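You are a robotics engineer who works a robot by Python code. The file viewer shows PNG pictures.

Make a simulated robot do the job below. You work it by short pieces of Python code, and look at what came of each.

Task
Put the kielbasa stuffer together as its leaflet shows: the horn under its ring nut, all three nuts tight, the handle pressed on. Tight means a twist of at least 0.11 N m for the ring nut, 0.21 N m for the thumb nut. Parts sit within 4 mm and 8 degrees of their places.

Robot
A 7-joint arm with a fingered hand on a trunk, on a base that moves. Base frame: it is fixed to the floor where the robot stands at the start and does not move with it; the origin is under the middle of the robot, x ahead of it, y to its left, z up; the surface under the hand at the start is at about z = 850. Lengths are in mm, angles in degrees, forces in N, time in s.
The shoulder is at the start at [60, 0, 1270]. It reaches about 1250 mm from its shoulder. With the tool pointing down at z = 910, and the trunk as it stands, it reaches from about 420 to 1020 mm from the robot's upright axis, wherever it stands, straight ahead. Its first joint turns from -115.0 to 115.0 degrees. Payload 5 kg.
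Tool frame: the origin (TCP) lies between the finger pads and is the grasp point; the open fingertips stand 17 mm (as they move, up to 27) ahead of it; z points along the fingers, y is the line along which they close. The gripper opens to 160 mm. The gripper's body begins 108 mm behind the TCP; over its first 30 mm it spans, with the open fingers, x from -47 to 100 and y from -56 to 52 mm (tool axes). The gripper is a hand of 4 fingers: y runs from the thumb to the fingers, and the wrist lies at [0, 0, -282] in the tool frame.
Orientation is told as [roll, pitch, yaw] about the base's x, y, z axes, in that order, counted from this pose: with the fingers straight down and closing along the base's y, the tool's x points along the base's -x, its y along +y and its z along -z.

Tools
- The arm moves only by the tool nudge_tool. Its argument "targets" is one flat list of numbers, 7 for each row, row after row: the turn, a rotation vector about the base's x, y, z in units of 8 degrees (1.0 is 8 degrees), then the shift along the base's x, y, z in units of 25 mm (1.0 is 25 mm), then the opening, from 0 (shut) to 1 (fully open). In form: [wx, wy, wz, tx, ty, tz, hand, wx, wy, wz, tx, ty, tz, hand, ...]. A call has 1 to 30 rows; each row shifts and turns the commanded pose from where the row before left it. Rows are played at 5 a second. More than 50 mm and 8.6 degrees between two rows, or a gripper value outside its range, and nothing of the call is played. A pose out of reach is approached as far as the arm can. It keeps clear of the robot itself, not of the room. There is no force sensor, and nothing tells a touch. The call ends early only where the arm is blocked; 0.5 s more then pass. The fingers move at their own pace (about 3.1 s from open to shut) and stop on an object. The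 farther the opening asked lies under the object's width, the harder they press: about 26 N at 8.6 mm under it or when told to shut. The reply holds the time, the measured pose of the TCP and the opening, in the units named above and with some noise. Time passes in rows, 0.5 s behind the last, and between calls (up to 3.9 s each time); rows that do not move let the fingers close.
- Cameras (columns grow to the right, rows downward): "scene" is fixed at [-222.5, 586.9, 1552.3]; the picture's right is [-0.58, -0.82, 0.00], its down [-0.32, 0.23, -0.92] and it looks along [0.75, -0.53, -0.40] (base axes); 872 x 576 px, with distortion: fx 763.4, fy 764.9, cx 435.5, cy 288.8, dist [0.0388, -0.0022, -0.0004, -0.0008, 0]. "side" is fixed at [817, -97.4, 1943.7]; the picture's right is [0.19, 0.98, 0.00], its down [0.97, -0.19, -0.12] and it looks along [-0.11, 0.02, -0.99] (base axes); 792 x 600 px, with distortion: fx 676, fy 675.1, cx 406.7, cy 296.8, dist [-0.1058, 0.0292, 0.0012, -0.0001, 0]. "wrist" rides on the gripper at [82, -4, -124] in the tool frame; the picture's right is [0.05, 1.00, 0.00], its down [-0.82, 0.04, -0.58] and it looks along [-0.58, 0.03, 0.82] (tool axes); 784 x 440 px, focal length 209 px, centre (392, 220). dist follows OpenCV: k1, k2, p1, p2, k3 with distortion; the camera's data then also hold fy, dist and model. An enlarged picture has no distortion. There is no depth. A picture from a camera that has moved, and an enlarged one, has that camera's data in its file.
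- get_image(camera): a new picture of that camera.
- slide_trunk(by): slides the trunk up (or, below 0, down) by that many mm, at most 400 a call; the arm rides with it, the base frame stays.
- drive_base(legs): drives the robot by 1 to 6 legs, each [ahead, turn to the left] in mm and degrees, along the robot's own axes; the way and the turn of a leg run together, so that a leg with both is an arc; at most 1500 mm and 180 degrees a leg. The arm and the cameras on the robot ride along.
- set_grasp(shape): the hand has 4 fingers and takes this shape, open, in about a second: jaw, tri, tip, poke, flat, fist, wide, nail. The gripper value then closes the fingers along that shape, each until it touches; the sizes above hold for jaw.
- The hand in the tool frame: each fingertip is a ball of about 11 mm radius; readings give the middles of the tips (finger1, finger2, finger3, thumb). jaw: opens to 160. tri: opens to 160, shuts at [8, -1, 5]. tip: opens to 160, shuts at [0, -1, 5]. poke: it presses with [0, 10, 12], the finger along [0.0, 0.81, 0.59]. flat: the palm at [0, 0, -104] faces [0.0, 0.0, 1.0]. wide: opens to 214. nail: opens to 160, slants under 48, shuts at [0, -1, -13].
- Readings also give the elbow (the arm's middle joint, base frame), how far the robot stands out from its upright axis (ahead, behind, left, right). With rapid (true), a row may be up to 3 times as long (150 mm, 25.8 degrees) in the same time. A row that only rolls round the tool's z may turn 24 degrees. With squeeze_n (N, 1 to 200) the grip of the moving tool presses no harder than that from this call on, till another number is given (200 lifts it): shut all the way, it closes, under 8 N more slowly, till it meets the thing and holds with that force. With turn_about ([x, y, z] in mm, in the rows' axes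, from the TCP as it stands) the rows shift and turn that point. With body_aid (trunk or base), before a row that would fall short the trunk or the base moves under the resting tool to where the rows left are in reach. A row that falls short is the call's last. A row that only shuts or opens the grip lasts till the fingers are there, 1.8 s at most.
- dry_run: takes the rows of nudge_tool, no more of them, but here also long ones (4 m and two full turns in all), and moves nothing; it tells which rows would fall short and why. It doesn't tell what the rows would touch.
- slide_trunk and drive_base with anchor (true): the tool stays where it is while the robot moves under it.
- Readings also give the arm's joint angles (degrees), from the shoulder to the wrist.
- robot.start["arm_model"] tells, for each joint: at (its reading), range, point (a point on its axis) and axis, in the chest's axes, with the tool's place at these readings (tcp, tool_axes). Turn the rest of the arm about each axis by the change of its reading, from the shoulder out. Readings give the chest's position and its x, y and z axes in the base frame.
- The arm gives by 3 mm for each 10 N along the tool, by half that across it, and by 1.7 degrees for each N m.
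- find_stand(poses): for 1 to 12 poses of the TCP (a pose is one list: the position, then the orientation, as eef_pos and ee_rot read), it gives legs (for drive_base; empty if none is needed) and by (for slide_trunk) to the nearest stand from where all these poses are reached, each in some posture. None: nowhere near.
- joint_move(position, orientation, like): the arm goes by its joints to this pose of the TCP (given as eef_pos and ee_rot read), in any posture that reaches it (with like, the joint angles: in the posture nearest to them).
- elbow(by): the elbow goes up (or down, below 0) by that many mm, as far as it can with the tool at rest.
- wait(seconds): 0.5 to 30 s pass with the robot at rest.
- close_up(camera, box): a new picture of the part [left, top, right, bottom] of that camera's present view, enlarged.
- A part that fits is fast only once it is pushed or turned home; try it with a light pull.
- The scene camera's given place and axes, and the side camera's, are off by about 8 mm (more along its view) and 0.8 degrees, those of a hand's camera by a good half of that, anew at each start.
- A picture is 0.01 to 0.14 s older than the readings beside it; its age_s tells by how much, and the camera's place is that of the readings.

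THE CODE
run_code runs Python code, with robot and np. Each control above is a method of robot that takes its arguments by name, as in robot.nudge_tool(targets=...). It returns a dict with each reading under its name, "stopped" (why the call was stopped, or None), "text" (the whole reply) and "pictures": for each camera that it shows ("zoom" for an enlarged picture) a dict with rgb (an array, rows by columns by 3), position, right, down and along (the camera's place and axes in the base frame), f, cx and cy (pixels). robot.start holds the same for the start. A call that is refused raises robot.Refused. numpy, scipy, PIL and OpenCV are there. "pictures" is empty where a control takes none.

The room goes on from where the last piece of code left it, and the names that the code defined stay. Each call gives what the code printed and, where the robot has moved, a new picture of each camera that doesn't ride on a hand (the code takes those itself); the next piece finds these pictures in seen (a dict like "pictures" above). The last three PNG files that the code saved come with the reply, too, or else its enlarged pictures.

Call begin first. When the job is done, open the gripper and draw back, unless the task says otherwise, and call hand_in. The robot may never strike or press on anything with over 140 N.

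Request:
begin()

```text
The code runs in /workdir/runs/start0.
clock: 0.0
eef_pos: [630.0, -93.7, 1141.7]
ee_rot: [0.1, 0.0, 0.1]
opening: 160.1
shape: jaw
fingertips: [[30.3, 90.3, 7.2], [-0.3, 90.1, 7.2], [-30.2, 89.8, 6.2], [0.3, -93.0, 4.4]]
joint angles: [27.1, 22.7, 21.4, 113.6, -11.2, 45.7, -89.3]
elbow: [269.0, -90.9, 1715.7]
trunk travel left (down, up): [-625.0, 365.0]
robot x, y, heading: [-0.9, 0.6, -0.0]
stands out: [686.0, 310.0, 350.0, 350.0]
chest position: [-0.0, -1.1, 1270.6]
chest axes: [[1.0, 0.0, -0.0001], [0.0, 1.0, 0.0], [0.0001, 0.0, 1.0]]
at 0 s; pictures: scene, side
```

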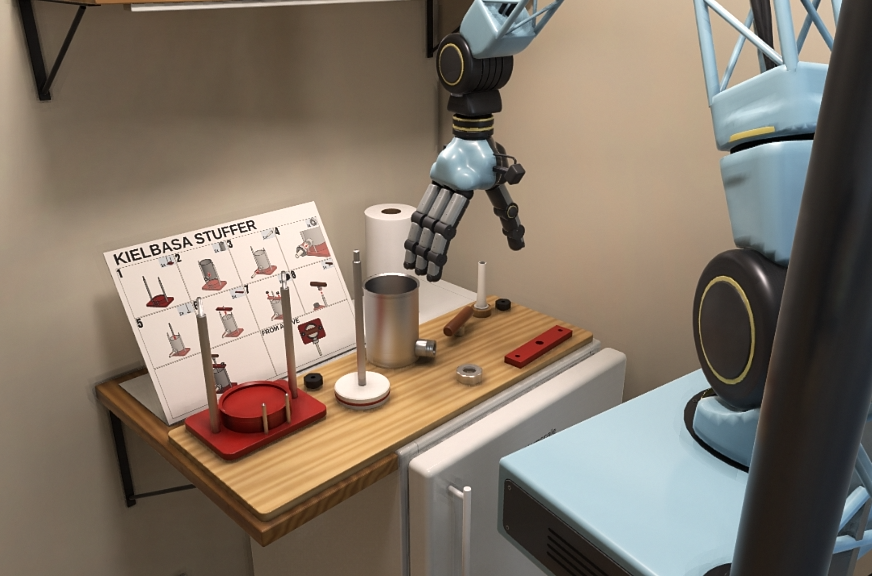

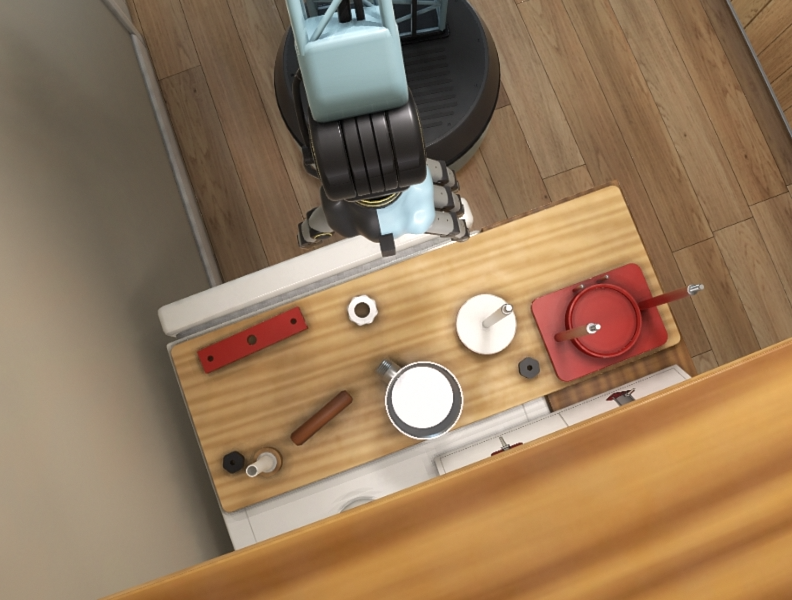

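```python
from PIL import Image
import cv2, json
def save(p,name):
    Image.fromarray(p['rgb']).save(name)
print(robot.start.keys())
print(robot.start['arm_model'])
r=robot.close_up(camera='scene',box=[95,190,375,430])
print(r['text'])
z=r['pictures']['zoom']; print({k:v for k,v in z.items() if k!='rgb'}, z['rgb'].shape)
save(z,'a.png')
r=robot.get_image(camera='wrist')
save(r['pictures']['wrist'],'w.png')
print({k:v for k,v in r['pictures']['wrist'].items() if k!='rgb'})
```

```text
dict_keys(['stopped', 'text', 'clock', 'eef_pos', 'ee_rot', 'opening', 'shape', 'fingertips', 'joint angles', 'elbow', 'trunk travel left (down, up)', 'robot x, y, heading', 'stands out', 'chest position', 'chest axes', 'pictures', 'arm_model'])
{'at': [27.12, 22.69, 21.39, 113.56, -11.25, 45.71, -89.34], 'range': [[-112.0, 112.0], [-18.0, 155.0], [-147.0, 147.0], [2.0, 147.0], [-164.0, 164.0], [-115.0, 115.0], [-172.0, 172.0]], 'point': [[59.9, 0.0, -99.9], [59.9, 0.0, 0.1], [111.3, -26.4, 138.2], [271.5, -90.7, 445.1], [406.8, -97.5, 372.5], [631.1, -94.7, 153.8], [631.2, -94.6, 83.8]], 'axis': [[0.0001, 0.0, -1.0], [0.4558, 0.8901, 0.0], [0.3433, -0.1759, 0.9226], [0.1249, 0.9821, 0.1408], [0.716, 0.009, -0.698], [-0.0115, 0.9999, 0.0011], [0.0003, 0.0011, -1.0]], 'slides': [False, False, False, False, False, False, False], 'tcp': [631.2, -94.4, -127.9], 'tool_axes': [[-1.0, 0.0, -0.0003], [0.0, 1.0, 0.0011], [0.0003, 0.0011, -1.0]]}
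2.41 times; it has an f, cx and cy of its own
{'position': array([-222.5,  586.9, 1552.3]), 'right': array([-0.5779, -0.8161,  0.    ]), 'down': array([-0.3234,  0.2291, -0.9181]), 'along': array([ 0.7492, -0.5306, -0.3963]), 'f': 1841.6, 'cx': 916.0, 'cy': 237.5, 'age_s': 0.124} (577, 872, 3)
{'position': array([ 549.7,  -98.6, 1264.4]), 'right': array([-0.0522,  0.9987,  0.0015]), 'down': array([0.8157, 0.0418, 0.5771]), 'along': array([ 0.5762,  0.0313, -0.8167]), 'f': 208.9, 'cx': 392.0, 'cy': 220.0, 'age_s': 0.114}
at 0 s; pictures: a.png, w.png
```

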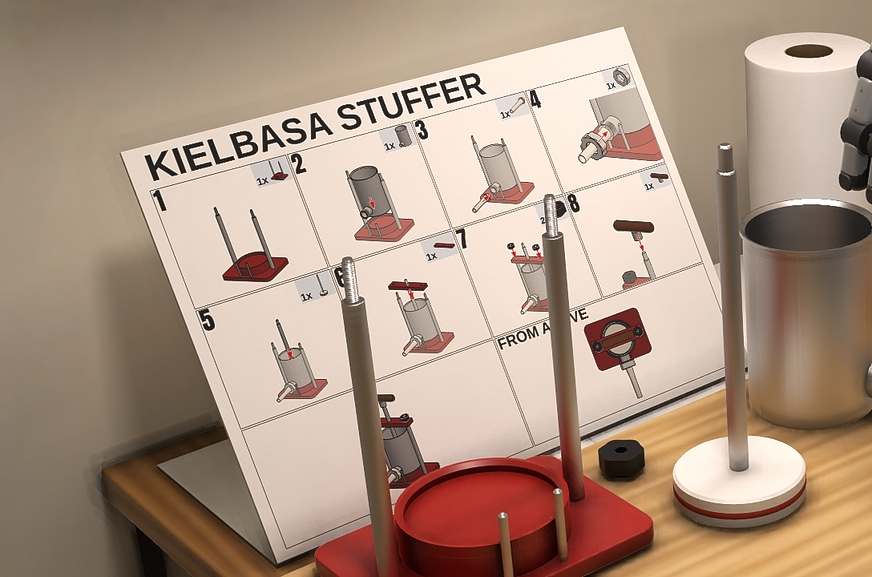

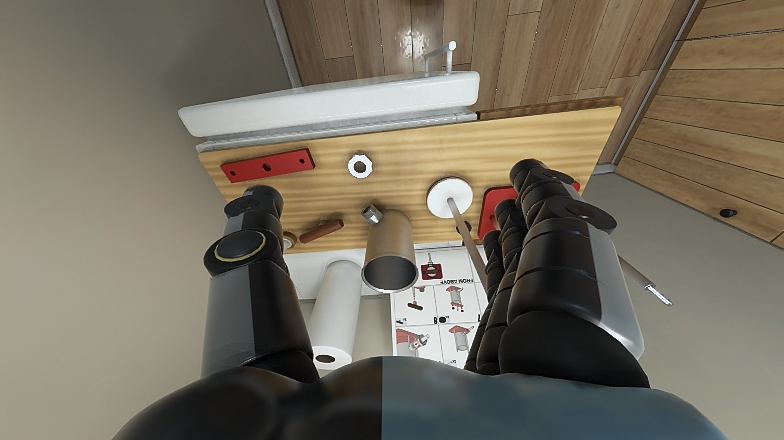

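```python
def cu(cam,box,name):
    r=robot.close_up(camera=cam,box=box)
    z=r['pictures']['zoom']; save(z,name); return z
z=cu('scene',[115,225,255,320],'a.png')
z=cu('scene',[225,205,365,300],'b.png')
z=cu('scene',[225,270,365,365],'c.png')
```

```text
at 0 s; pictures: a.png, b.png, c.png
```

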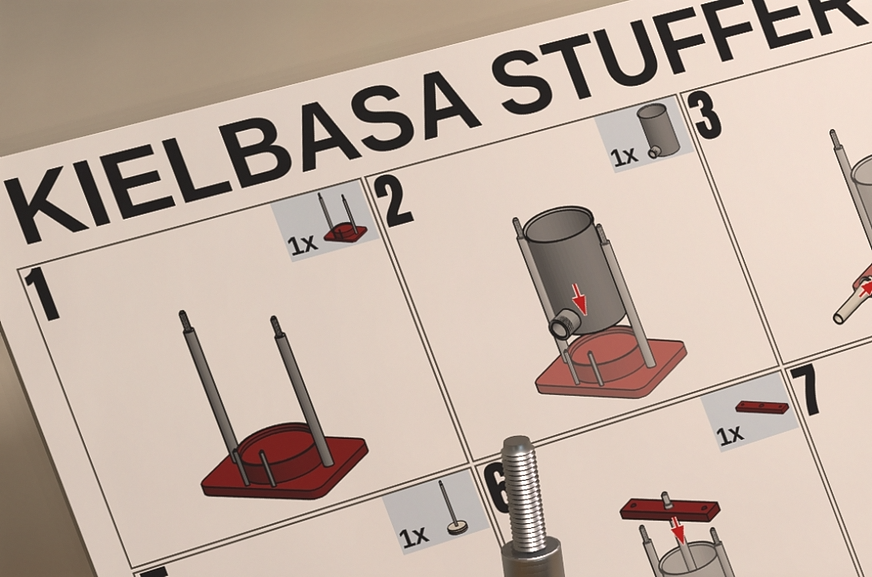

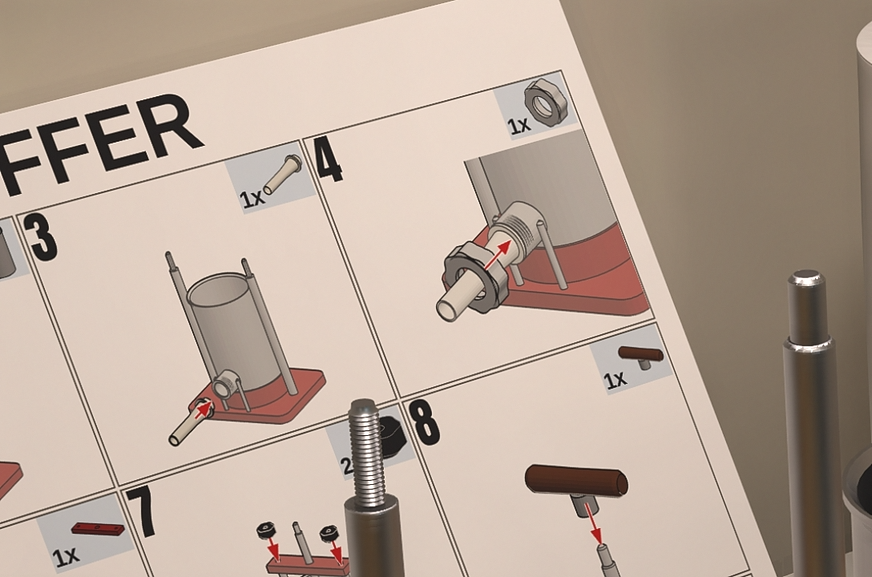

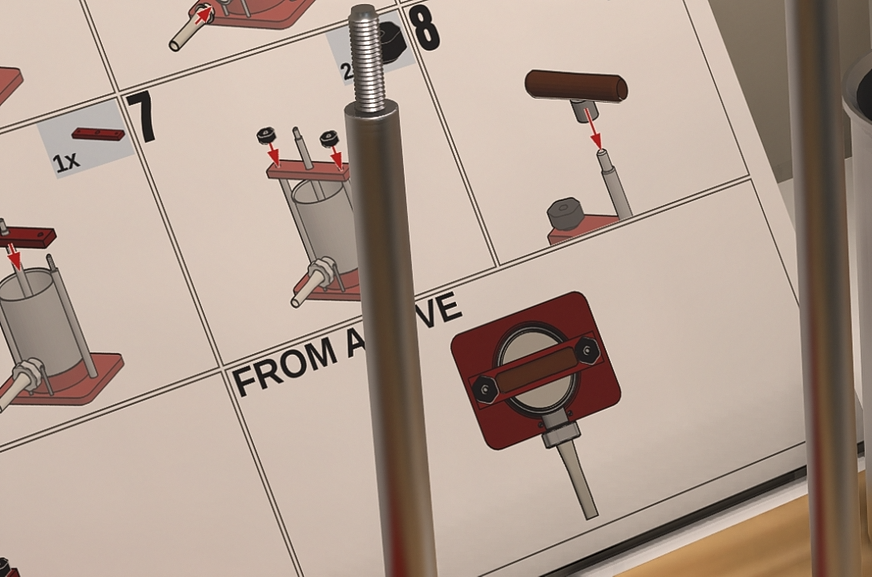

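```python
z=cu('scene',[135,285,275,380],'a.png')
z=cu('scene',[400,245,590,395],'b.png')
z=cu('scene',[170,330,400,470],'c.png')
```

```text
at 0 s; pictures: a.png, b.png, c.png
```

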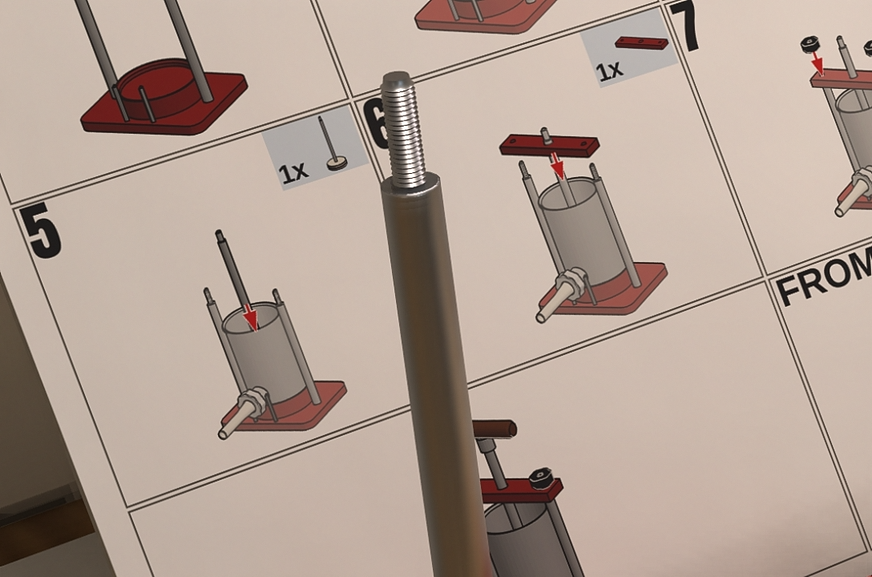

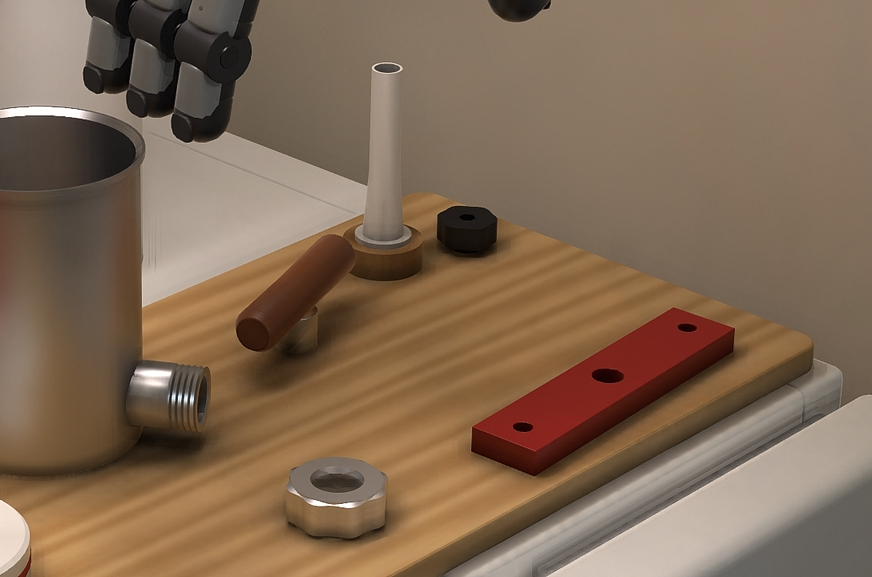

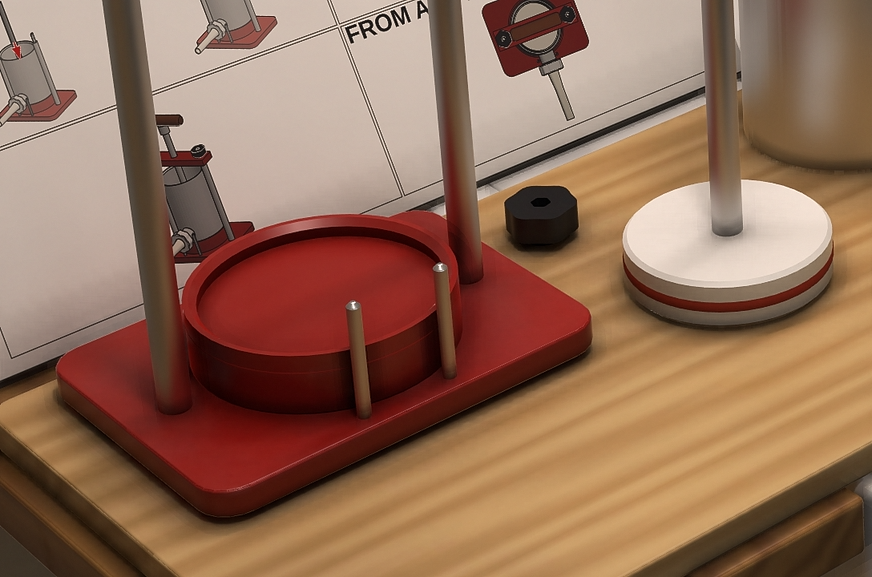

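```python
Z={}
Z['s1']=cu('side',[510,240,720,400],'a.png')
Z['s2']=cu('side',[330,275,550,445],'b.png')
Z['s3']=cu('side',[170,295,410,495],'c.png')
for k in Z: print(k,{kk:v for kk,v in Z[k].items() if kk!='rgb'},Z[k]['rgb'].shape)
print({kk:v for kk,v in robot.start['pictures']['side'].items() if kk!='rgb'})
print({kk:v for kk,v in robot.start['pictures']['scene'].items() if kk!='rgb'})
```

```text
s1 {'position': array([ 817. ,  -97.4, 1943.7]), 'right': array([0.1921, 0.9814, 0.    ]), 'down': array([ 0.9747, -0.1908, -0.1164]), 'along': array([-0.1143,  0.0224, -0.9932]), 'f': 2460.6, 'cx': -377.0, 'cy': 213.9, 'age_s': 0.108} (600, 792, 3)
s2 {'position': array([ 817. ,  -97.4, 1943.7]), 'right': array([0.1921, 0.9814, 0.    ]), 'down': array([ 0.9747, -0.1908, -0.1164]), 'along': array([-0.1143,  0.0224, -0.9932]), 'f': 2364.2, 'cx': 277.8, 'cy': 76.7, 'age_s': 0.108} (600, 792, 3)
s3 {'position': array([ 817. ,  -97.4, 1943.7]), 'right': array([0.1921, 0.9814, 0.    ]), 'down': array([ 0.9747, -0.1908, -0.1164]), 'along': array([-0.1143,  0.0224, -0.9932]), 'f': 1984.9, 'cx': 745.9, 'cy': 5.6, 'age_s': 0.108} (600, 792, 3)
{'position': array([ 817. ,  -97.4, 1943.7]), 'right': array([0.1921, 0.9814, 0.    ]), 'down': array([ 0.9747, -0.1908, -0.1164]), 'along': array([-0.1143,  0.0224, -0.9932]), 'f': 676.0, 'cx': 406.7, 'cy': 296.8, 'fy': 675.1, 'dist': array([-1.058e-01,  2.920e-02,  1.200e-03, -1.000e-04,  0.000e+00]), 'model': 'radial', 'age_s': 0.108}
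{'position': array([-222.5,  586.9, 1552.3]), 'right': array([-0.5779, -0.8161,  0.    ]), 'down': array([-0.3234,  0.2291, -0.9181]), 'along': array([ 0.7492, -0.5306, -0.3963]), 'f': 763.4, 'cx': 435.5, 'cy': 288.8, 'fy': 764.9, 'dist': array([ 0.0388, -0.0022, -0.0004, -0.0008,  0.    ]), 'model': 'radial', 'age_s': 0.124}
at 0 s; pictures: a.png, b.png, c.png
```

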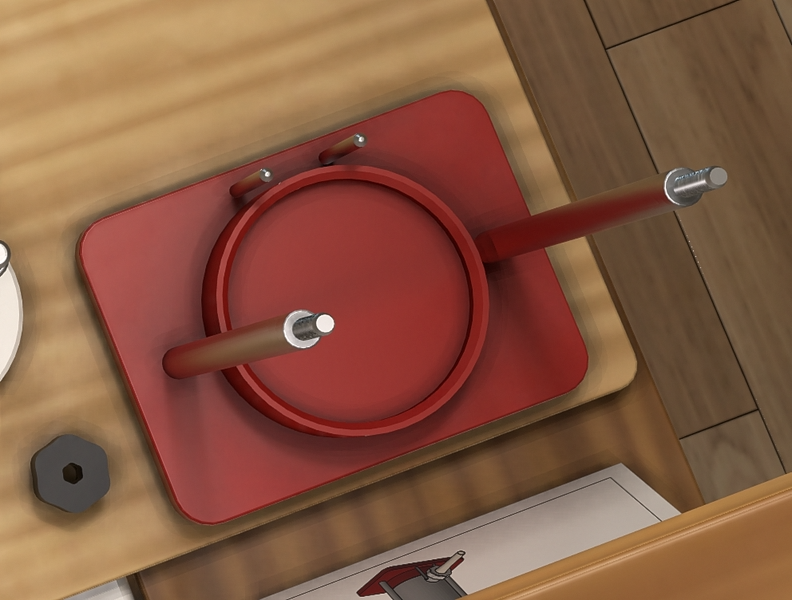

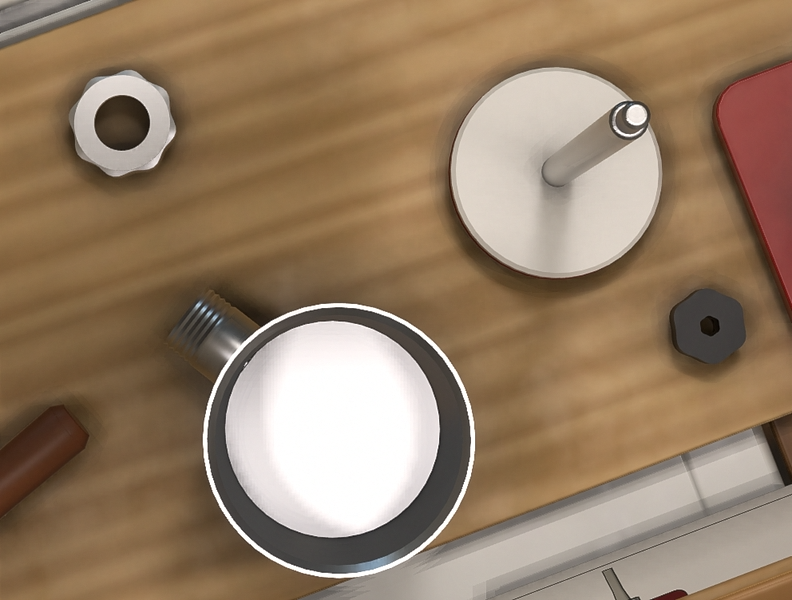

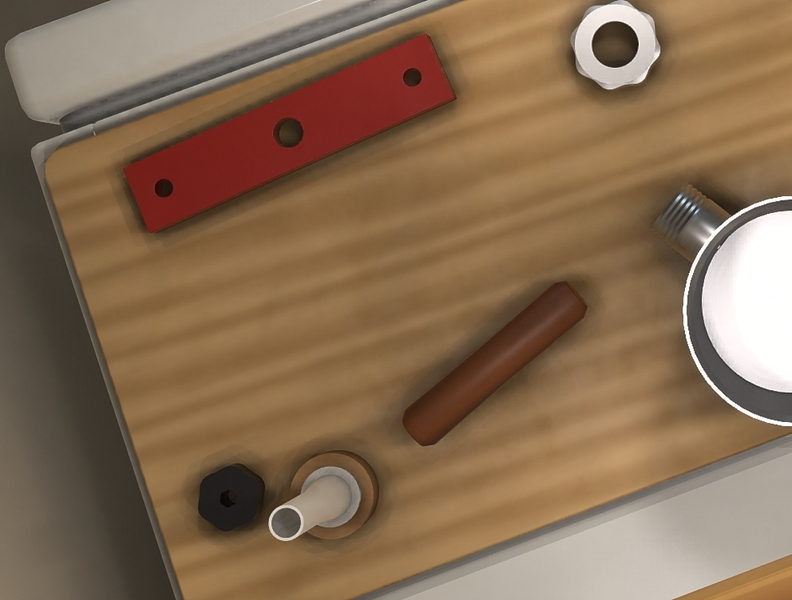

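```python
from scipy.spatial.transform import Rotation as Rot
from scipy.optimize import least_squares
np.set_printoptions(precision=2,suppress=True,linewidth=150)
def camR(p):
    R=np.array([p['right'],p['down'],p['along']],float)
    u,s,vt=np.linalg.svd(R); return u@vt
def Kof(p): return np.array([[p['f'],0,p['cx']],[0,p.get('fy',p['f']),p['cy']],[0,0,1.]])
def ray(p,uv):
    d=p.get('dist',None)
    if d is None: x=np.array([(uv[0]-p['cx'])/p['f'],(uv[1]-p['cy'])/p['f'],1])
    else:
        n=cv2.undistortPoints(np.array([[uv]],float),Kof(p),np.array(d,float))[0,0]; x=np.array([n[0],n[1],1])
    v=camR(p).T@x
    return np.array(p['position'],float),v/np.linalg.norm(v)
def proj(p,X):
    X=np.atleast_2d(np.array(X,float)); c=(X-p['position'])@camR(p).T
    d=p.get('dist',None)
    if d is None: o=np.c_[c[:,0]/c[:,2]*p['f']+p['cx'],c[:,1]/c[:,2]*p['f']+p['cy']]
    else: o=cv2.projectPoints(c,np.zeros(3),np.zeros(3),Kof(p),np.array(d,float))[0][:,0]
    return o
def tri(*obs):
    A=np.zeros((3,3));b=np.zeros(3); rs=[ray(p,uv) for p,uv in obs]
    for o,v in rs:
        M=np.eye(3)-np.outer(v,v);A+=M;b+=M@o
    X=np.linalg.solve(A,b)
    return X,[round(float(np.linalg.norm(np.cross(X-o,v))),1) for o,v in rs]
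def onz(p,uv,z):
    o,v=ray(p,uv); return o+v*(z-o[2])/v[2]
S0=robot.start['pictures']['scene']; T0=robot.start['pictures']['side']
pts={'postL_top':((198,298),(700,288)),'postR_top':((284,274),(597,328)),'rod_top':((357,251),(509,308)),'ring':((469,371),(362,310)),
'nutA':((313,378),(529,368)),'nutB':((503,302),(233,462)),'horn_top':((482,262),(251,470)),'bar_c':((539,343),(252,340)),'barrel_top':((391,284),(424,400)),'pin1':((264,403),(607,277)),'pin2':((288,394),(581,286))}
for k,(a,b) in pts.items(): print(k,*tri((S0,a),(T0,b)))
```

```text
postL_top [ 781.22  288.46 1110.13] [0.3, 0.3]
postR_top [ 804.53  146.98 1105.72] [0.8, 0.8]
rod_top [ 761.13   39.91 1133.45] [0.5, 0.5]
ring [ 703.81 -144.51  886.23] [2.5, 2.5]
nutA [842.16  92.62 886.  ] [0.2, 0.2]
nutB [ 898.39 -385.56  884.78] [2.6, 2.6]
horn_top [ 907.06 -334.    984.7 ] [3.7, 3.7]
bar_c [ 717.3  -323.62  882.62] [3.1, 3.1]
barrel_top [ 854.41  -79.41 1016.05] [1.4, 1.4]
pin1 [729.87 227.73 941.42] [0.6, 0.6]
pin2 [735.56 186.13 939.49] [0.5, 0.5]
at 0 s; pictures: none, as the robot has not moved
```

```python
R0=np.diag([-1.,1,-1])
def Rof(rpy): return Rot.from_euler('xyz',rpy,degrees=True).as_matrix()@R0
def rpyof(R): return Rot.from_matrix(R@R0).as_euler('xyz',degrees=True)
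def rv(v): return Rot.from_rotvec(np.radians(np.array(v,float))).as_matrix()
L=[]
for i in range(6):
    r=robot.wait(seconds=0.5); L.append(list(r['eef_pos'])+list(r['ee_rot'])+[r['opening']])
L=np.array(L); print(L, L.mean(0), L.std(0))
print(r['text'])
g=robot.get_image(camera='wrist'); print(g.keys()); print(g['text'])
z1=cu('scene',[0,0,240,160],'a.png')
z2=cu('scene',[300,0,600,200],'b.png')
for zz in (1480,1500,1520): print(zz,onz(T0,(110,599),zz),onz(T0,(450,470),zz),onz(T0,(791,343),zz))
```

```text
[[ 630.   -93.8 1141.8    0.1    0.     0.1  160.1]
 [ 630.   -93.7 1141.7    0.1    0.     0.1  160.1]
 [ 630.   -93.7 1141.7    0.1    0.     0.1  160.1]
 [ 630.   -93.7 1141.7    0.1    0.     0.1  160.1]
 [ 630.   -93.7 1141.7    0.1    0.     0.1  160.1]
 [ 630.   -93.7 1141.7    0.1    0.     0.1  160.1]] [ 630.    -93.72 1141.72    0.1     0.      0.1   160.1 ] [0.   0.04 0.04 0.   0.   0.   0.  ]
clock: 3.1
eef_pos: [630.0, -93.7, 1141.7]
ee_rot: [0.1, 0.0, 0.1]
opening: 160.1
shape: jaw
fingertips: [[30.3, 90.3, 7.2], [-0.3, 90.1, 7.2], [-30.2, 89.8, 6.2], [0.3, -93.0, 4.4]]
joint angles: [27.1, 22.7, 21.4, 113.6, -11.2, 45.7, -89.3]
elbow: [269.0, -90.9, 1715.7]
trunk travel left (down, up): [-625.0, 365.0]
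robot x, y, heading: [-0.9, 0.6, -0.0]
stands out: [686.0, 310.0, 350.0, 350.0]
chest position: [-0.0, -1.1, 1270.6]
chest axes: [[1.0, 0.0, -0.0001], [0.0, 1.0, 0.0], [0.0001, 0.0, 1.0]]
dict_keys(['stopped', 'text', 'taken', 'pictures'])
taken
1480 [ 928.26 -325.08 1480.  ] [ 884.88  -80.9  1480.  ] [ 848.17  174.05 1480.  ]
1500 [ 923.46 -315.26 1500.  ] [ 881.96  -81.61 1500.  ] [ 846.83  162.35 1500.  ]
1520 [ 918.66 -305.44 1520.  ] [ 879.03  -82.32 1520.  ] [ 845.48  150.64 1520.  ]
at 3 s; pictures: scene, side, a.png, b.png
```

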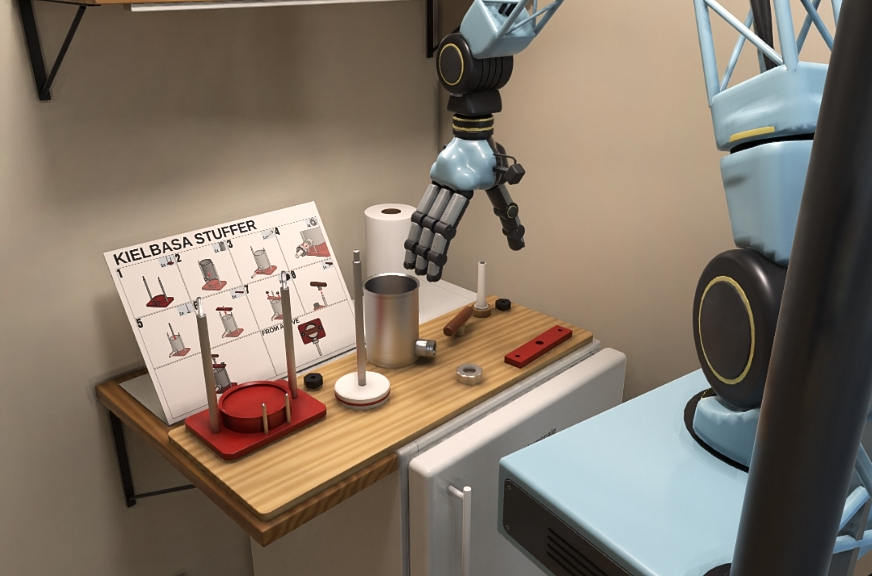

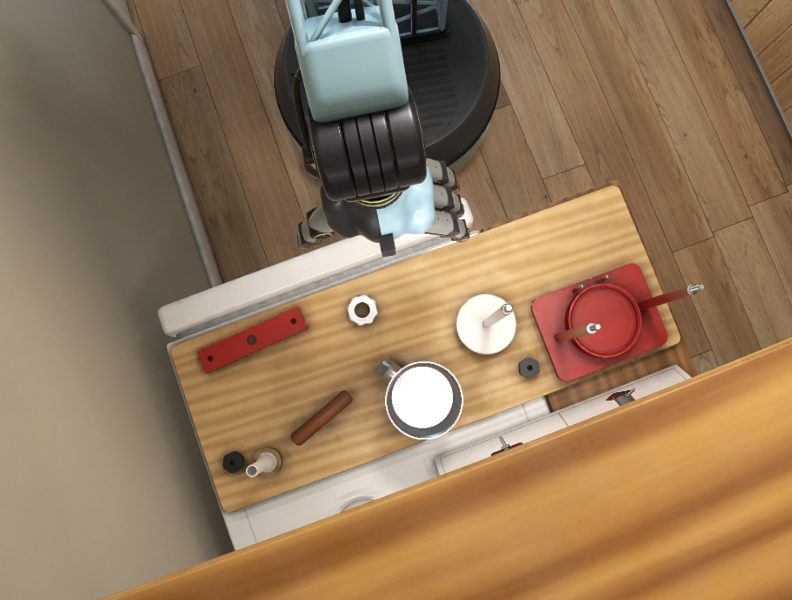

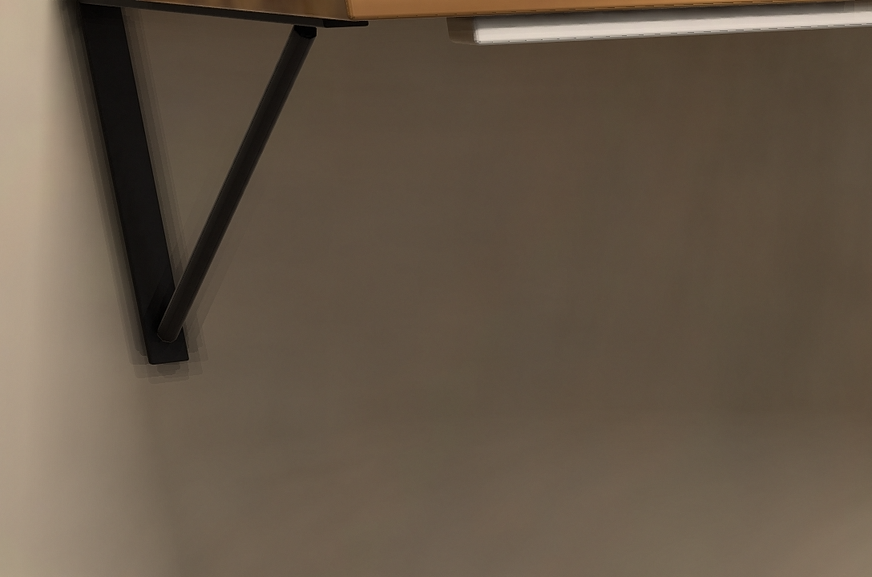

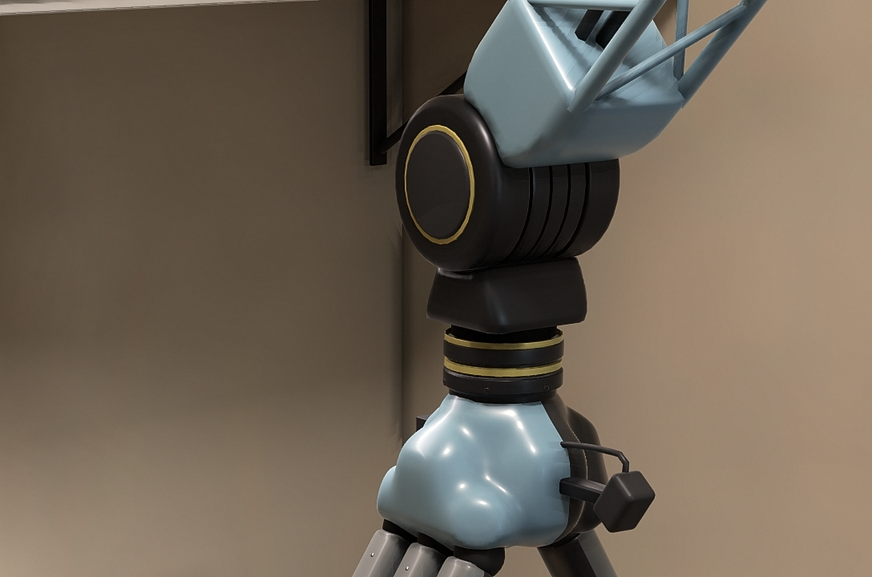

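```python
class St: pass
st=St(); st.p=np.array([630.,-93.7,1141.7]); st.R=Rof([0,0,0]); st.g=1.0; st.r=r
def rows_to(p0,Ra,p1,Rb,g,step=40.,astep=8.,roll_ok=True):
    w=np.degrees(Rot.from_matrix(Rb@Ra.T).as_rotvec()); d=np.array(p1,float)-p0
    n=int(max(1,np.ceil(np.linalg.norm(d)/step-1e-9),np.ceil(np.linalg.norm(w)/astep-1e-9)))
    return [list(w/n/8)+list(d/n/25)+[g]]*n
def play(rows,**kw):
    out=None
    for i in range(0,len(rows),30):
        ch=rows[i:i+30]
        out=robot.nudge_tool(targets=[float(x) for rw in ch for x in rw],**kw)
        st.r=out
        if out['stopped']:
            print('STOPPED:',out['stopped']); print(out['text'])
            st.p=np.array(out['eef_pos'],float); st.R=Rof(out['ee_rot']); st.g=ch[-1][6]
            raise RuntimeError('stopped')
        for rw in ch:
            st.p=st.p+np.array(rw[3:6])*25; st.R=rv(np.array(rw[:3])*8)@st.R; st.g=rw[6]
    return out
def err():
    r=st.r
    return np.array(r['eef_pos'])-st.p, np.degrees(Rot.from_matrix(Rof(r['ee_rot'])@st.R.T).as_rotvec())
def show(tag=''):
    r=st.r; e,w=err()
    print(tag,'pos',np.array(r['eef_pos']),'rpy',np.array(r['ee_rot']),'open',r['opening'],'| err',e,w,'| J',np.array(r['joint angles']))
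def goto(p=None,R=None,g=None,step=40.,astep=8.,quiet=False,hold=0,**kw):
    p=st.p if p is None else np.array(p,float); R=st.R if R is None else (Rof(R) if np.ndim(R)==1 else R); g=st.g if g is None else g
    rows=rows_to(st.p,st.R,p,R,g,step,astep)+[[0,0,0,0,0,0,g]]*hold
    play(rows,**kw)
    if not quiet: show()
def dry(*poses,step=40.,astep=8.):
    p,R=st.p,st.R; rows=[]
    for pp,RR in poses:
        RR=Rof(RR) if np.ndim(RR)==1 else RR
        w=np.degrees(Rot.from_matrix(RR@R.T).as_rotvec()); d=np.array(pp,float)-p
        rows.append(list(w/8)+list(d/25)+[st.g]); p=np.array(pp,float);R=RR
    o=robot.dry_run(targets=[float(x) for rw in rows for x in rw]); print(o['text']); return o
def pic(cam,box=None):
    if box is None: p=robot.get_image(camera=cam)['pictures'][cam]
    else: p=robot.close_up(camera=cam,box=[float(b) for b in box])['pictures']['zoom']
    p=dict(p); p['cam']=cam; p['tcp']=np.array(st.r['eef_pos'],float); p['rpy']=np.array(st.r['ee_rot'],float); return p
CAL=[]
def calshot():
    st.r=robot.wait(seconds=0.6)
    CAL.append((pic('wrist'),pic('wrist',[196,60,588,280]),st.r)); show('cal')
calshot()
goto([630,60,1170],[0,0,0]); calshot()
print(st.r['text'])
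goto([630,200,1170],[0,0,10]); calshot()
save(CAL[-1][0],'a.png'); save(CAL[-1][1],'b.png')
```

```text
cal pos [ 630.   -93.7 1141.7] rpy [0.1 0.  0.1] open 160.1 | err [0. 0. 0.] [0.1 0.  0.1] | J [ 27.1  22.7  21.4 113.6 -11.2  45.7 -89.3]
 pos [ 629.9   57.  1171.9] rpy [-0.1  0.  -0.1] open 160.1 | err [-0.1 -3.   1.9] [-0.1  0.  -0.1] | J [ 14.6  20.3  24.4 113.2 -11.1  48.7 -74.2]
cal pos [ 630.3   58.8 1169.7] rpy [0.1 0.  0. ] open 160.1 | err [ 0.3 -1.2 -0.3] [0.1 0.  0. ] | J [ 14.7  20.4  24.5 113.1 -11.   48.7 -74.3]
clock: 5.6
eef_pos: [630.3, 58.8, 1169.7]
ee_rot: [0.1, 0.0, 0.0]
opening: 160.1
shape: jaw
fingertips: [[29.5, 89.9, 6.4], [-0.4, 90.2, 6.4], [-30.1, 90.3, 6.0], [0.3, -93.0, 4.4]]
joint angles: [14.7, 20.4, 24.5, 113.1, -11.0, 48.7, -74.3]
elbow: [267.1, -39.5, 1722.7]
trunk travel left (down, up): [-625.0, 365.0]
robot x, y, heading: [-0.9, 0.6, -0.0]
stands out: [694.0, 310.0, 350.0, 350.0]
chest position: [-0.0, -0.9, 1270.6]
chest axes: [[1.0, 0.0001, -0.0001], [-0.0001, 1.0, -0.0002], [0.0001, 0.0002, 1.0]]
 pos [ 630.9  198.  1173.3] rpy [-0.2 -0.1  9.9] open 160.1 | err [ 0.9 -2.   3.3] [-0.18 -0.13 -0.1 ] | J [  3.3  23.9  28.1 108.5 -14.4  50.9 -68.1]
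cal pos [ 631.1  198.2 1173. ] rpy [0.1 0.  9.9] open 160.1 | err [ 1.1 -1.8  3. ] [ 0.1   0.02 -0.1 ] | J [  3.5  23.9  28.1 108.6 -14.2  50.8 -68.3]
at 7 s; pictures: scene, side, a.png, b.png
```

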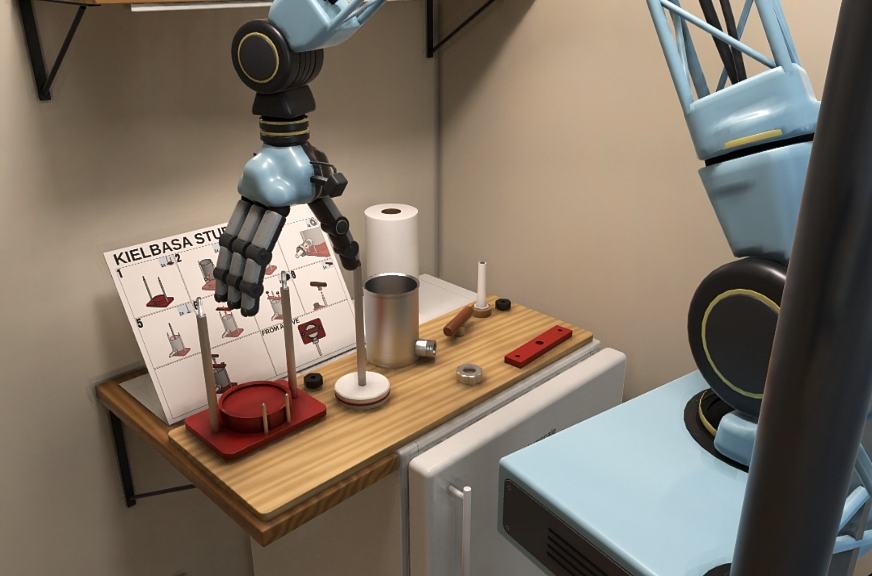

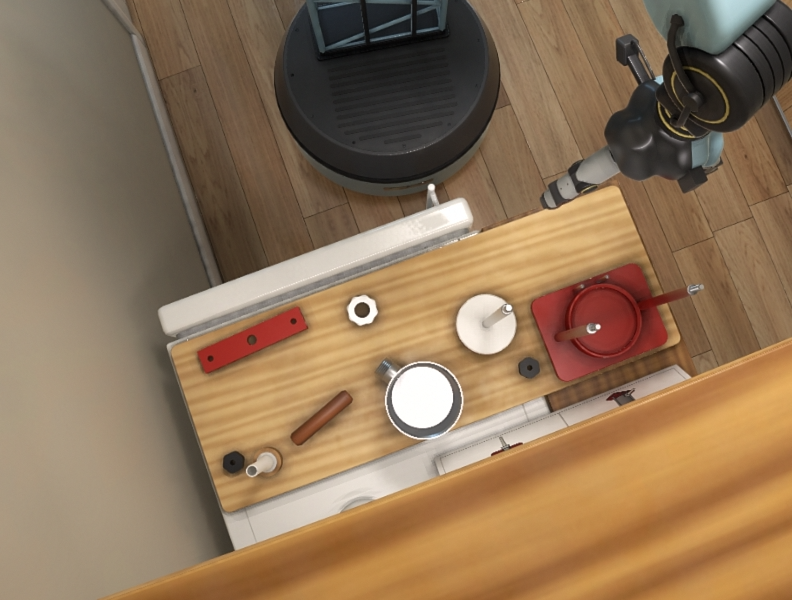

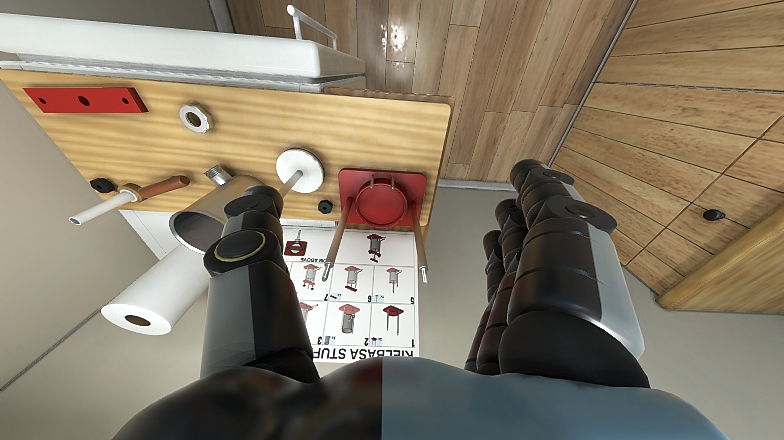

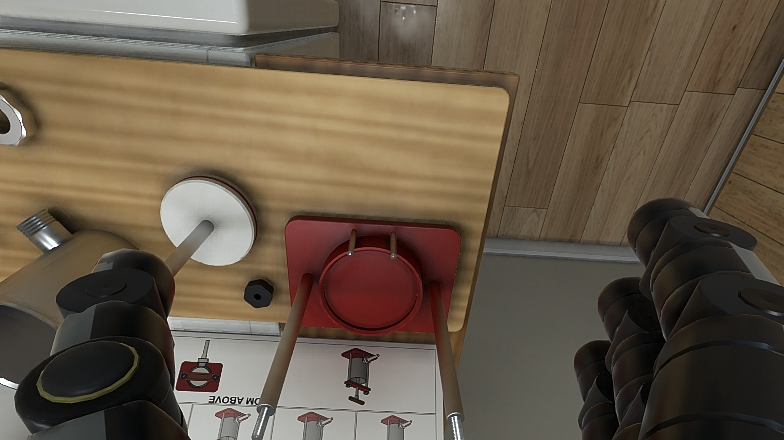

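```python
poses=[([600,220,1080],[0,-25,-10]),([600,100,1080],[0,-25,25]),([610,0,1100],[15,-15,45]),([610,-100,1060],[0,-20,10]),([630,-200,1060],[0,0,-10]),([620,-200,1120],[15,10,30]),([610,-50,1150],[-15,0,-50]),([600,100,1150],[-15,10,-30])]
dry(*poses)
for p,e in poses:
    goto(p,e,quiet=True); calshot()
ims=[cv2.resize(c[0]['rgb'],(392,220)) for c in CAL[3:]]
Image.fromarray(np.vstack([np.hstack(ims[i:i+2]) for i in range(0,8,2)])).save('a.png')
```

```text
every row is in reach
fingertips at the last pose, as now bent (base frame): [[614.0, 191.0, 1127.0], [640.0, 176.0, 1122.0], [665.0, 161.0, 1117.0], [559.0, 20.0, 1170.0]]
cal pos [ 601.   221.  1080.4] rpy [  0.1 -25.2  -9.9] open 160.1 | err [1.  1.  0.4] [ 0.05 -0.21  0.14] | J [-28.2  21.9   1.7 129.3 -62.2  18.6   7.6]
cal pos [ 601.3   99.9 1078.6] rpy [  0.3 -24.9  24.8] open 160.1 | err [ 1.3 -0.1 -1.4] [ 0.2   0.21 -0.07] | J [ 25.1  21.7  35.2 135.9 -59.7   4.7 -50.5]
cal pos [ 612.     0.4 1100.4] rpy [ 15.1 -15.1  44.9] open 160.1 | err [2.  0.4 0.4] [ 0.14 -0.   -0.07] | J [  62.9   49.5   71.1  117.9  -34.5   47.6 -112.3]
cal pos [ 610.8 -100.3 1060.9] rpy [  0.3 -20.1   9.9] open 160.1 | err [ 0.8 -0.3  0.9] [ 0.29 -0.05  0.  ] | J [ 49.6  27.2  40.3 131.5 -45.3  12.1 -71.9]
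cal pos [ 631.4 -201.5 1060.2] rpy [ 0.  -0.2 -9.9] open 160.1 | err [ 1.4 -1.5  0.2] [-0.03 -0.2   0.1 ] | J [ 50.9  36.6  40.3 112.  -33.8  43.5 -70.9]
cal pos [ 621.5 -201.7 1118.7] rpy [15.   9.9 30.2] open 160.1 | err [ 1.5 -1.7 -1.3] [ 0.05 -0.09  0.2 ] | J [  57.3   45.5   53.7   98.6  -30.6   73.  -111.8]
cal pos [ 610.3  -51.4 1150.1] rpy [-14.7   0.3 -50. ] open 160.1 | err [ 0.3 -1.4  0.1] [ 0.42 -0.04 -0.  ] | J [ 27.7  27.9  34.1 109.6 -26.6  62.5 -19.5]
cal pos [ 599.4   99.6 1148.5] rpy [-14.8  10.1 -30. ] open 160.1 | err [-0.6 -0.4 -1.5] [ 0.22 -0.01 -0.03] | J [ 19.1  33.   42.  105.6 -24.6  69.6 -27. ]
at 27 s; pictures: scene, side, a.png
```

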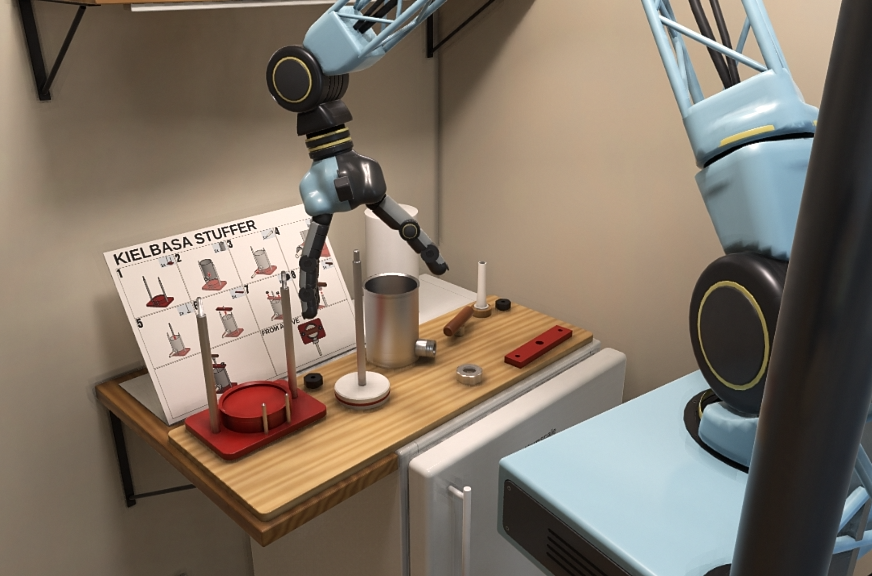

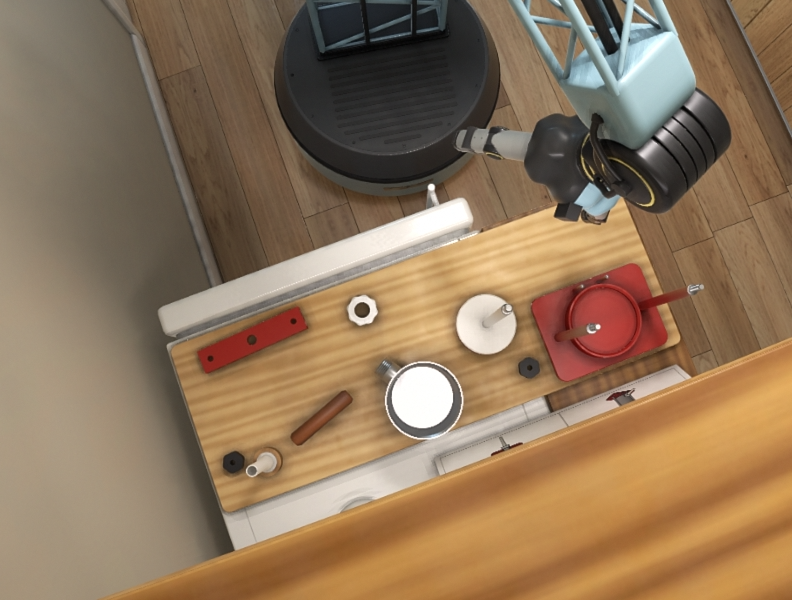

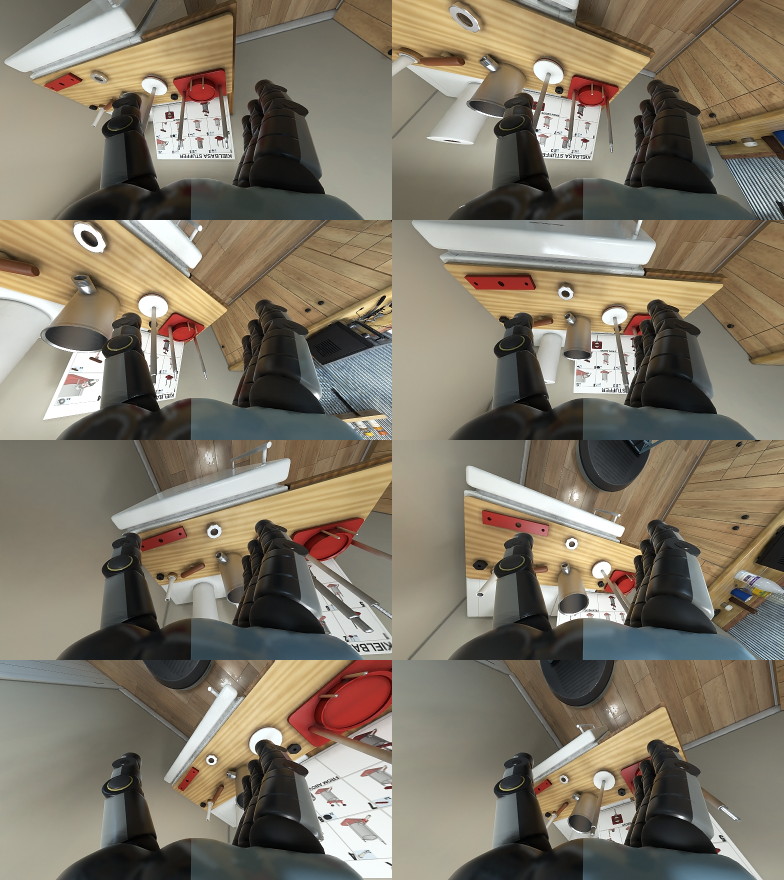

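```python
sift=cv2.SIFT_create(nfeatures=6000,contrastThreshold=0.015,enable_precise_upscale=True) if 'enable_precise_upscale' in (cv2.SIFT_create.__doc__ or '') else cv2.SIFT_create(nfeatures=6000,contrastThreshold=0.015)
print(cv2.__version__, 'enable_precise_upscale' in (cv2.SIFT_create.__doc__ or ''))
hm=np.full((440,784),255,np.uint8)
cv2.fillPoly(hm,[np.array([(100,440),(195,370),(195,240),(220,180),(290,178),(300,280),(325,365),(460,350),(478,225),(505,150),(555,150),(625,210),(660,380),(735,440)])],0)
def feats(p,mask):
    g=cv2.cvtColor(p['rgb'],cv2.COLOR_RGB2GRAY); k,d=sift.detectAndCompute(g,mask)
    uv=np.array([x.pt for x in k]); return np.c_[(uv[:,0]-p['cx'])/p['f'],(uv[:,1]-p['cy'])/p['f'],np.ones(len(uv))],d
print({k:v for k,v in CAL[0][1].items() if k!='rgb'})
F=[]
for a,b,r in CAL:
    mz=cv2.resize(hm[60:280,196:588],(784,440),interpolation=cv2.INTER_NEAREST)
    F.append((feats(a,hm),feats(b,mz)))
def wpose(p,x):
    Rc=camR(p); Rn=rv(x[3:6])@Rc; return np.array(p['position'])+Rc.T@x[:3],Rn
def epi(pi,pj,xi,xj,x):
    ci,Ri=wpose(pi,x);cj,Rj=wpose(pj,x); vi=xi@Ri; vj=xj@Rj
    vi/=np.linalg.norm(vi,axis=1)[:,None]; vj/=np.linalg.norm(vj,axis=1)[:,None]
    t=cj-ci;t/=np.linalg.norm(t); ni=np.cross(t,vi); nj=np.cross(t,vj)
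    return np.degrees((ni*vj).sum(1)/np.sqrt((ni**2).sum(1)+(nj**2).sum(1)))
bf=cv2.BFMatcher(); M=[]
for i in range(len(CAL)):
  for j in range(i+1,len(CAL)):
    for s in (0,1):
        (xi,di),(xj,dj)=F[i][s],F[j][s]
        m=[a for a,b in bf.knnMatch(di,dj,k=2) if a.distance<0.72*b.distance]
        if len(m)<5: continue
        A=xi[[a.queryIdx for a in m]];B=xj[[a.trainIdx for a in m]]
        e=epi(CAL[i][0],CAL[j][0],A,B,np.zeros(6)); ok=np.abs(e)<1.2
        if ok.sum()>=6: M.append((i,j,A[ok],B[ok]))
print(len(M),sum(len(m[2]) for m in M))
f=lambda x: np.concatenate([epi(CAL[i][0],CAL[j][0],A,B,x) for i,j,A,B in M])
s=least_squares(f,np.zeros(6),loss='cauchy',f_scale=0.05,x_scale=[5,5,5,.5,.5,.5])
print(s.x,np.median(np.abs(f(np.zeros(6)))),np.median(np.abs(f(s.x))))
print(np.sqrt(np.diag(np.linalg.inv(s.jac.T@s.jac)))*0.06)
XW=s.x
for i,j,A,B in M: print(i,j,len(A),round(float(np.median(epi(CAL[i][0],CAL[j][0],A,B,XW))),3),end=' | ')
```

```text
4.12.0 True
{'position': array([ 549.7,  -98.6, 1264.4]), 'right': array([-0.05,  1.  ,  0.  ]), 'down': array([0.82, 0.04, 0.58]), 'along': array([ 0.58,  0.03, -0.82]), 'f': 417.9, 'cx': 392.0, 'cy': 320.0, 'age_s': 0.113, 'cam': 'wrist', 'tcp': array([ 630. ,  -93.7, 1141.7]), 'rpy': array([0.1, 0. , 0.1])}
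97 2567
[-0.24  4.22 -3.87  0.2  -0.28  0.18] 0.11224360438986689 0.08078145663948018
[0.23 0.46 0.18 0.03 0.03 0.01]
0 1 122 -0.078 | 0 1 46 -0.095 | 0 2 36 -0.012 | 0 2 8 -0.008 | 0 3 12 -0.113 | 0 3 7 -0.103 | 0 4 20 -0.026 | 0 5 34 -0.016 | 0 5 30 -0.065 | 0 6 42 -0.042 | 0 6 31 -0.067 | 0 7 44 0.007 | 0 7 35 0.041 | 0 8 26 0.106 | 0 8 34 0.061 | 0 9 38 0.009 | 0 9 33 -0.009 | 0 10 25 -0.054 | 0 10 21 -0.006 | 1 2 110 0.093 | 1 2 41 0.111 | 1 3 31 0.054 | 1 3 13 -0.048 | 1 4 44 -0.055 | 1 4 43 -0.067 | 1 5 23 -0.073 | 1 5 16 -0.118 | 1 6 60 -0.087 | 1 6 21 -0.098 | 1 7 24 -0.077 | 1 7 7 -0.159 | 1 8 15 0.0 | 1 8 19 -0.002 | 1 9 45 0.038 | 1 9 45 0.018 | 1 10 45 0.083 | 1 10 40 0.067 | 2 3 42 -0.022 | 2 3 22 -0.082 | 2 4 66 0.02 | 2 4 25 0.036 | 2 5 29 0.073 | 2 5 24 0.045 | 2 6 37 -0.003 | 2 6 6 0.03 | 2 7 26 -0.001 | 2 8 18 0.07 | 2 8 9 0.071 | 2 9 24 -0.035 | 2 10 56 0.01 | 2 10 34 0.027 | 3 4 30 -0.026 | 3 4 37 -0.011 | 3 5 9 -0.056 | 3 5 15 -0.067 | 3 6 20 -0.002 | 3 6 14 -0.01 | 3 7 13 -0.069 | 3 8 12 -0.119 | 3 8 7 0.086 | 3 9 8 -0.001 | 3 10 21 -0.049 | 3 10 8 0.043 | 4 5 22 -0.013 | 4 5 21 -0.028 | 4 6 46 -0.001 | 4 6 8 0.003 | 4 8 10 -0.088 | 4 9 12 0.074 | 4 10 10 -0.154 | 5 6 21 -0.066 | 5 6 13 -0.02 | 5 7 20 0.052 | 5 8 36 -0.049 | 5 8 34 -0.024 | 5 9 12 0.006 | 5 9 6 -0.042 | 6 7 15 -0.185 | 6 7 25 -0.147 | 6 8 10 -0.114 | 6 8 18 -0.03 | 6 9 9 0.013 | 6 9 10 -0.122 | 6 10 9 0.112 | 6 10 12 0.03 | 7 8 43 0.126 | 7 8 29 0.138 | 7 9 12 0.052 | 7 9 14 0.028 | 7 10 13 -0.014 | 7 10 12 0.0 | 8 9 15 0.05 | 8 9 13 0.004 | 8 10 22 0.071 | 8 10 18 0.05 | 9 10 48 0.016 | 9 10 51 0.024 |
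at 27 s; pictures: none, as the robot has not moved
```

```python
from scipy.ndimage import map_coordinates, gaussian_filter
CC={'wrist':XW.copy(),'scene':np.zeros(6),'side':np.zeros(6)}
def pose(p,cc=None):
    x=(CC if cc is None else cc)[p['cam']]
    if '_R' not in p: p['_R']=camR(p)
    Rc=p['_R']; c=np.array(p['position'])+Rc.T@x[:3]; Rn=rv(x[3:6])@Rc
    if 'dx' in p: c=c+p['dx'][:3]; Rn=Rn@rv(p['dx'][3:]).T
    return c,Rn
def P(p,X,cc=None,ps=None):
    c,R=pose(p,cc) if ps is None else ps; q=(np.atleast_2d(X)-c)@R.T
    if 'dist' in p: return cv2.projectPoints(q,np.zeros(3),np.zeros(3),Kof(p),np.array(p['dist'],float))[0][:,0]-0.5
    return np.c_[q[:,0]/q[:,2]*p['f']+p['cx']-.5,q[:,1]/q[:,2]*p['f']+p['cy']-.5]
def ray(p,uv):
    c,R=pose(p); uv=np.array(uv,float)+.5
    if 'dist' in p: n=cv2.undistortPoints(np.array([[uv]]),Kof(p),np.array(p['dist'],float))[0,0]; x=np.array([n[0],n[1],1])
    else: x=np.array([(uv[0]-p['cx'])/p['f'],(uv[1]-p['cy'])/p['f'],1])
    v=R.T@x; return c,v/np.linalg.norm(v)
S0=dict(S0);S0['cam']='scene';T0=dict(T0);T0['cam']='side'
for k in Z: Z[k]=dict(Z[k]); Z[k]['cam']='side'
Z['c1']=pic('scene',[400,245,590,395]); Z['c2']=pic('scene',[170,330,400,470]); Z['c3']=pic('scene',[170,235,380,375])
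save(Z['c3'],'a.png')
save(CAL[0][1],'b.png'); save(CAL[7][1],'c.png')
```

```text
at 27 s; pictures: a.png, b.png, c.png
```

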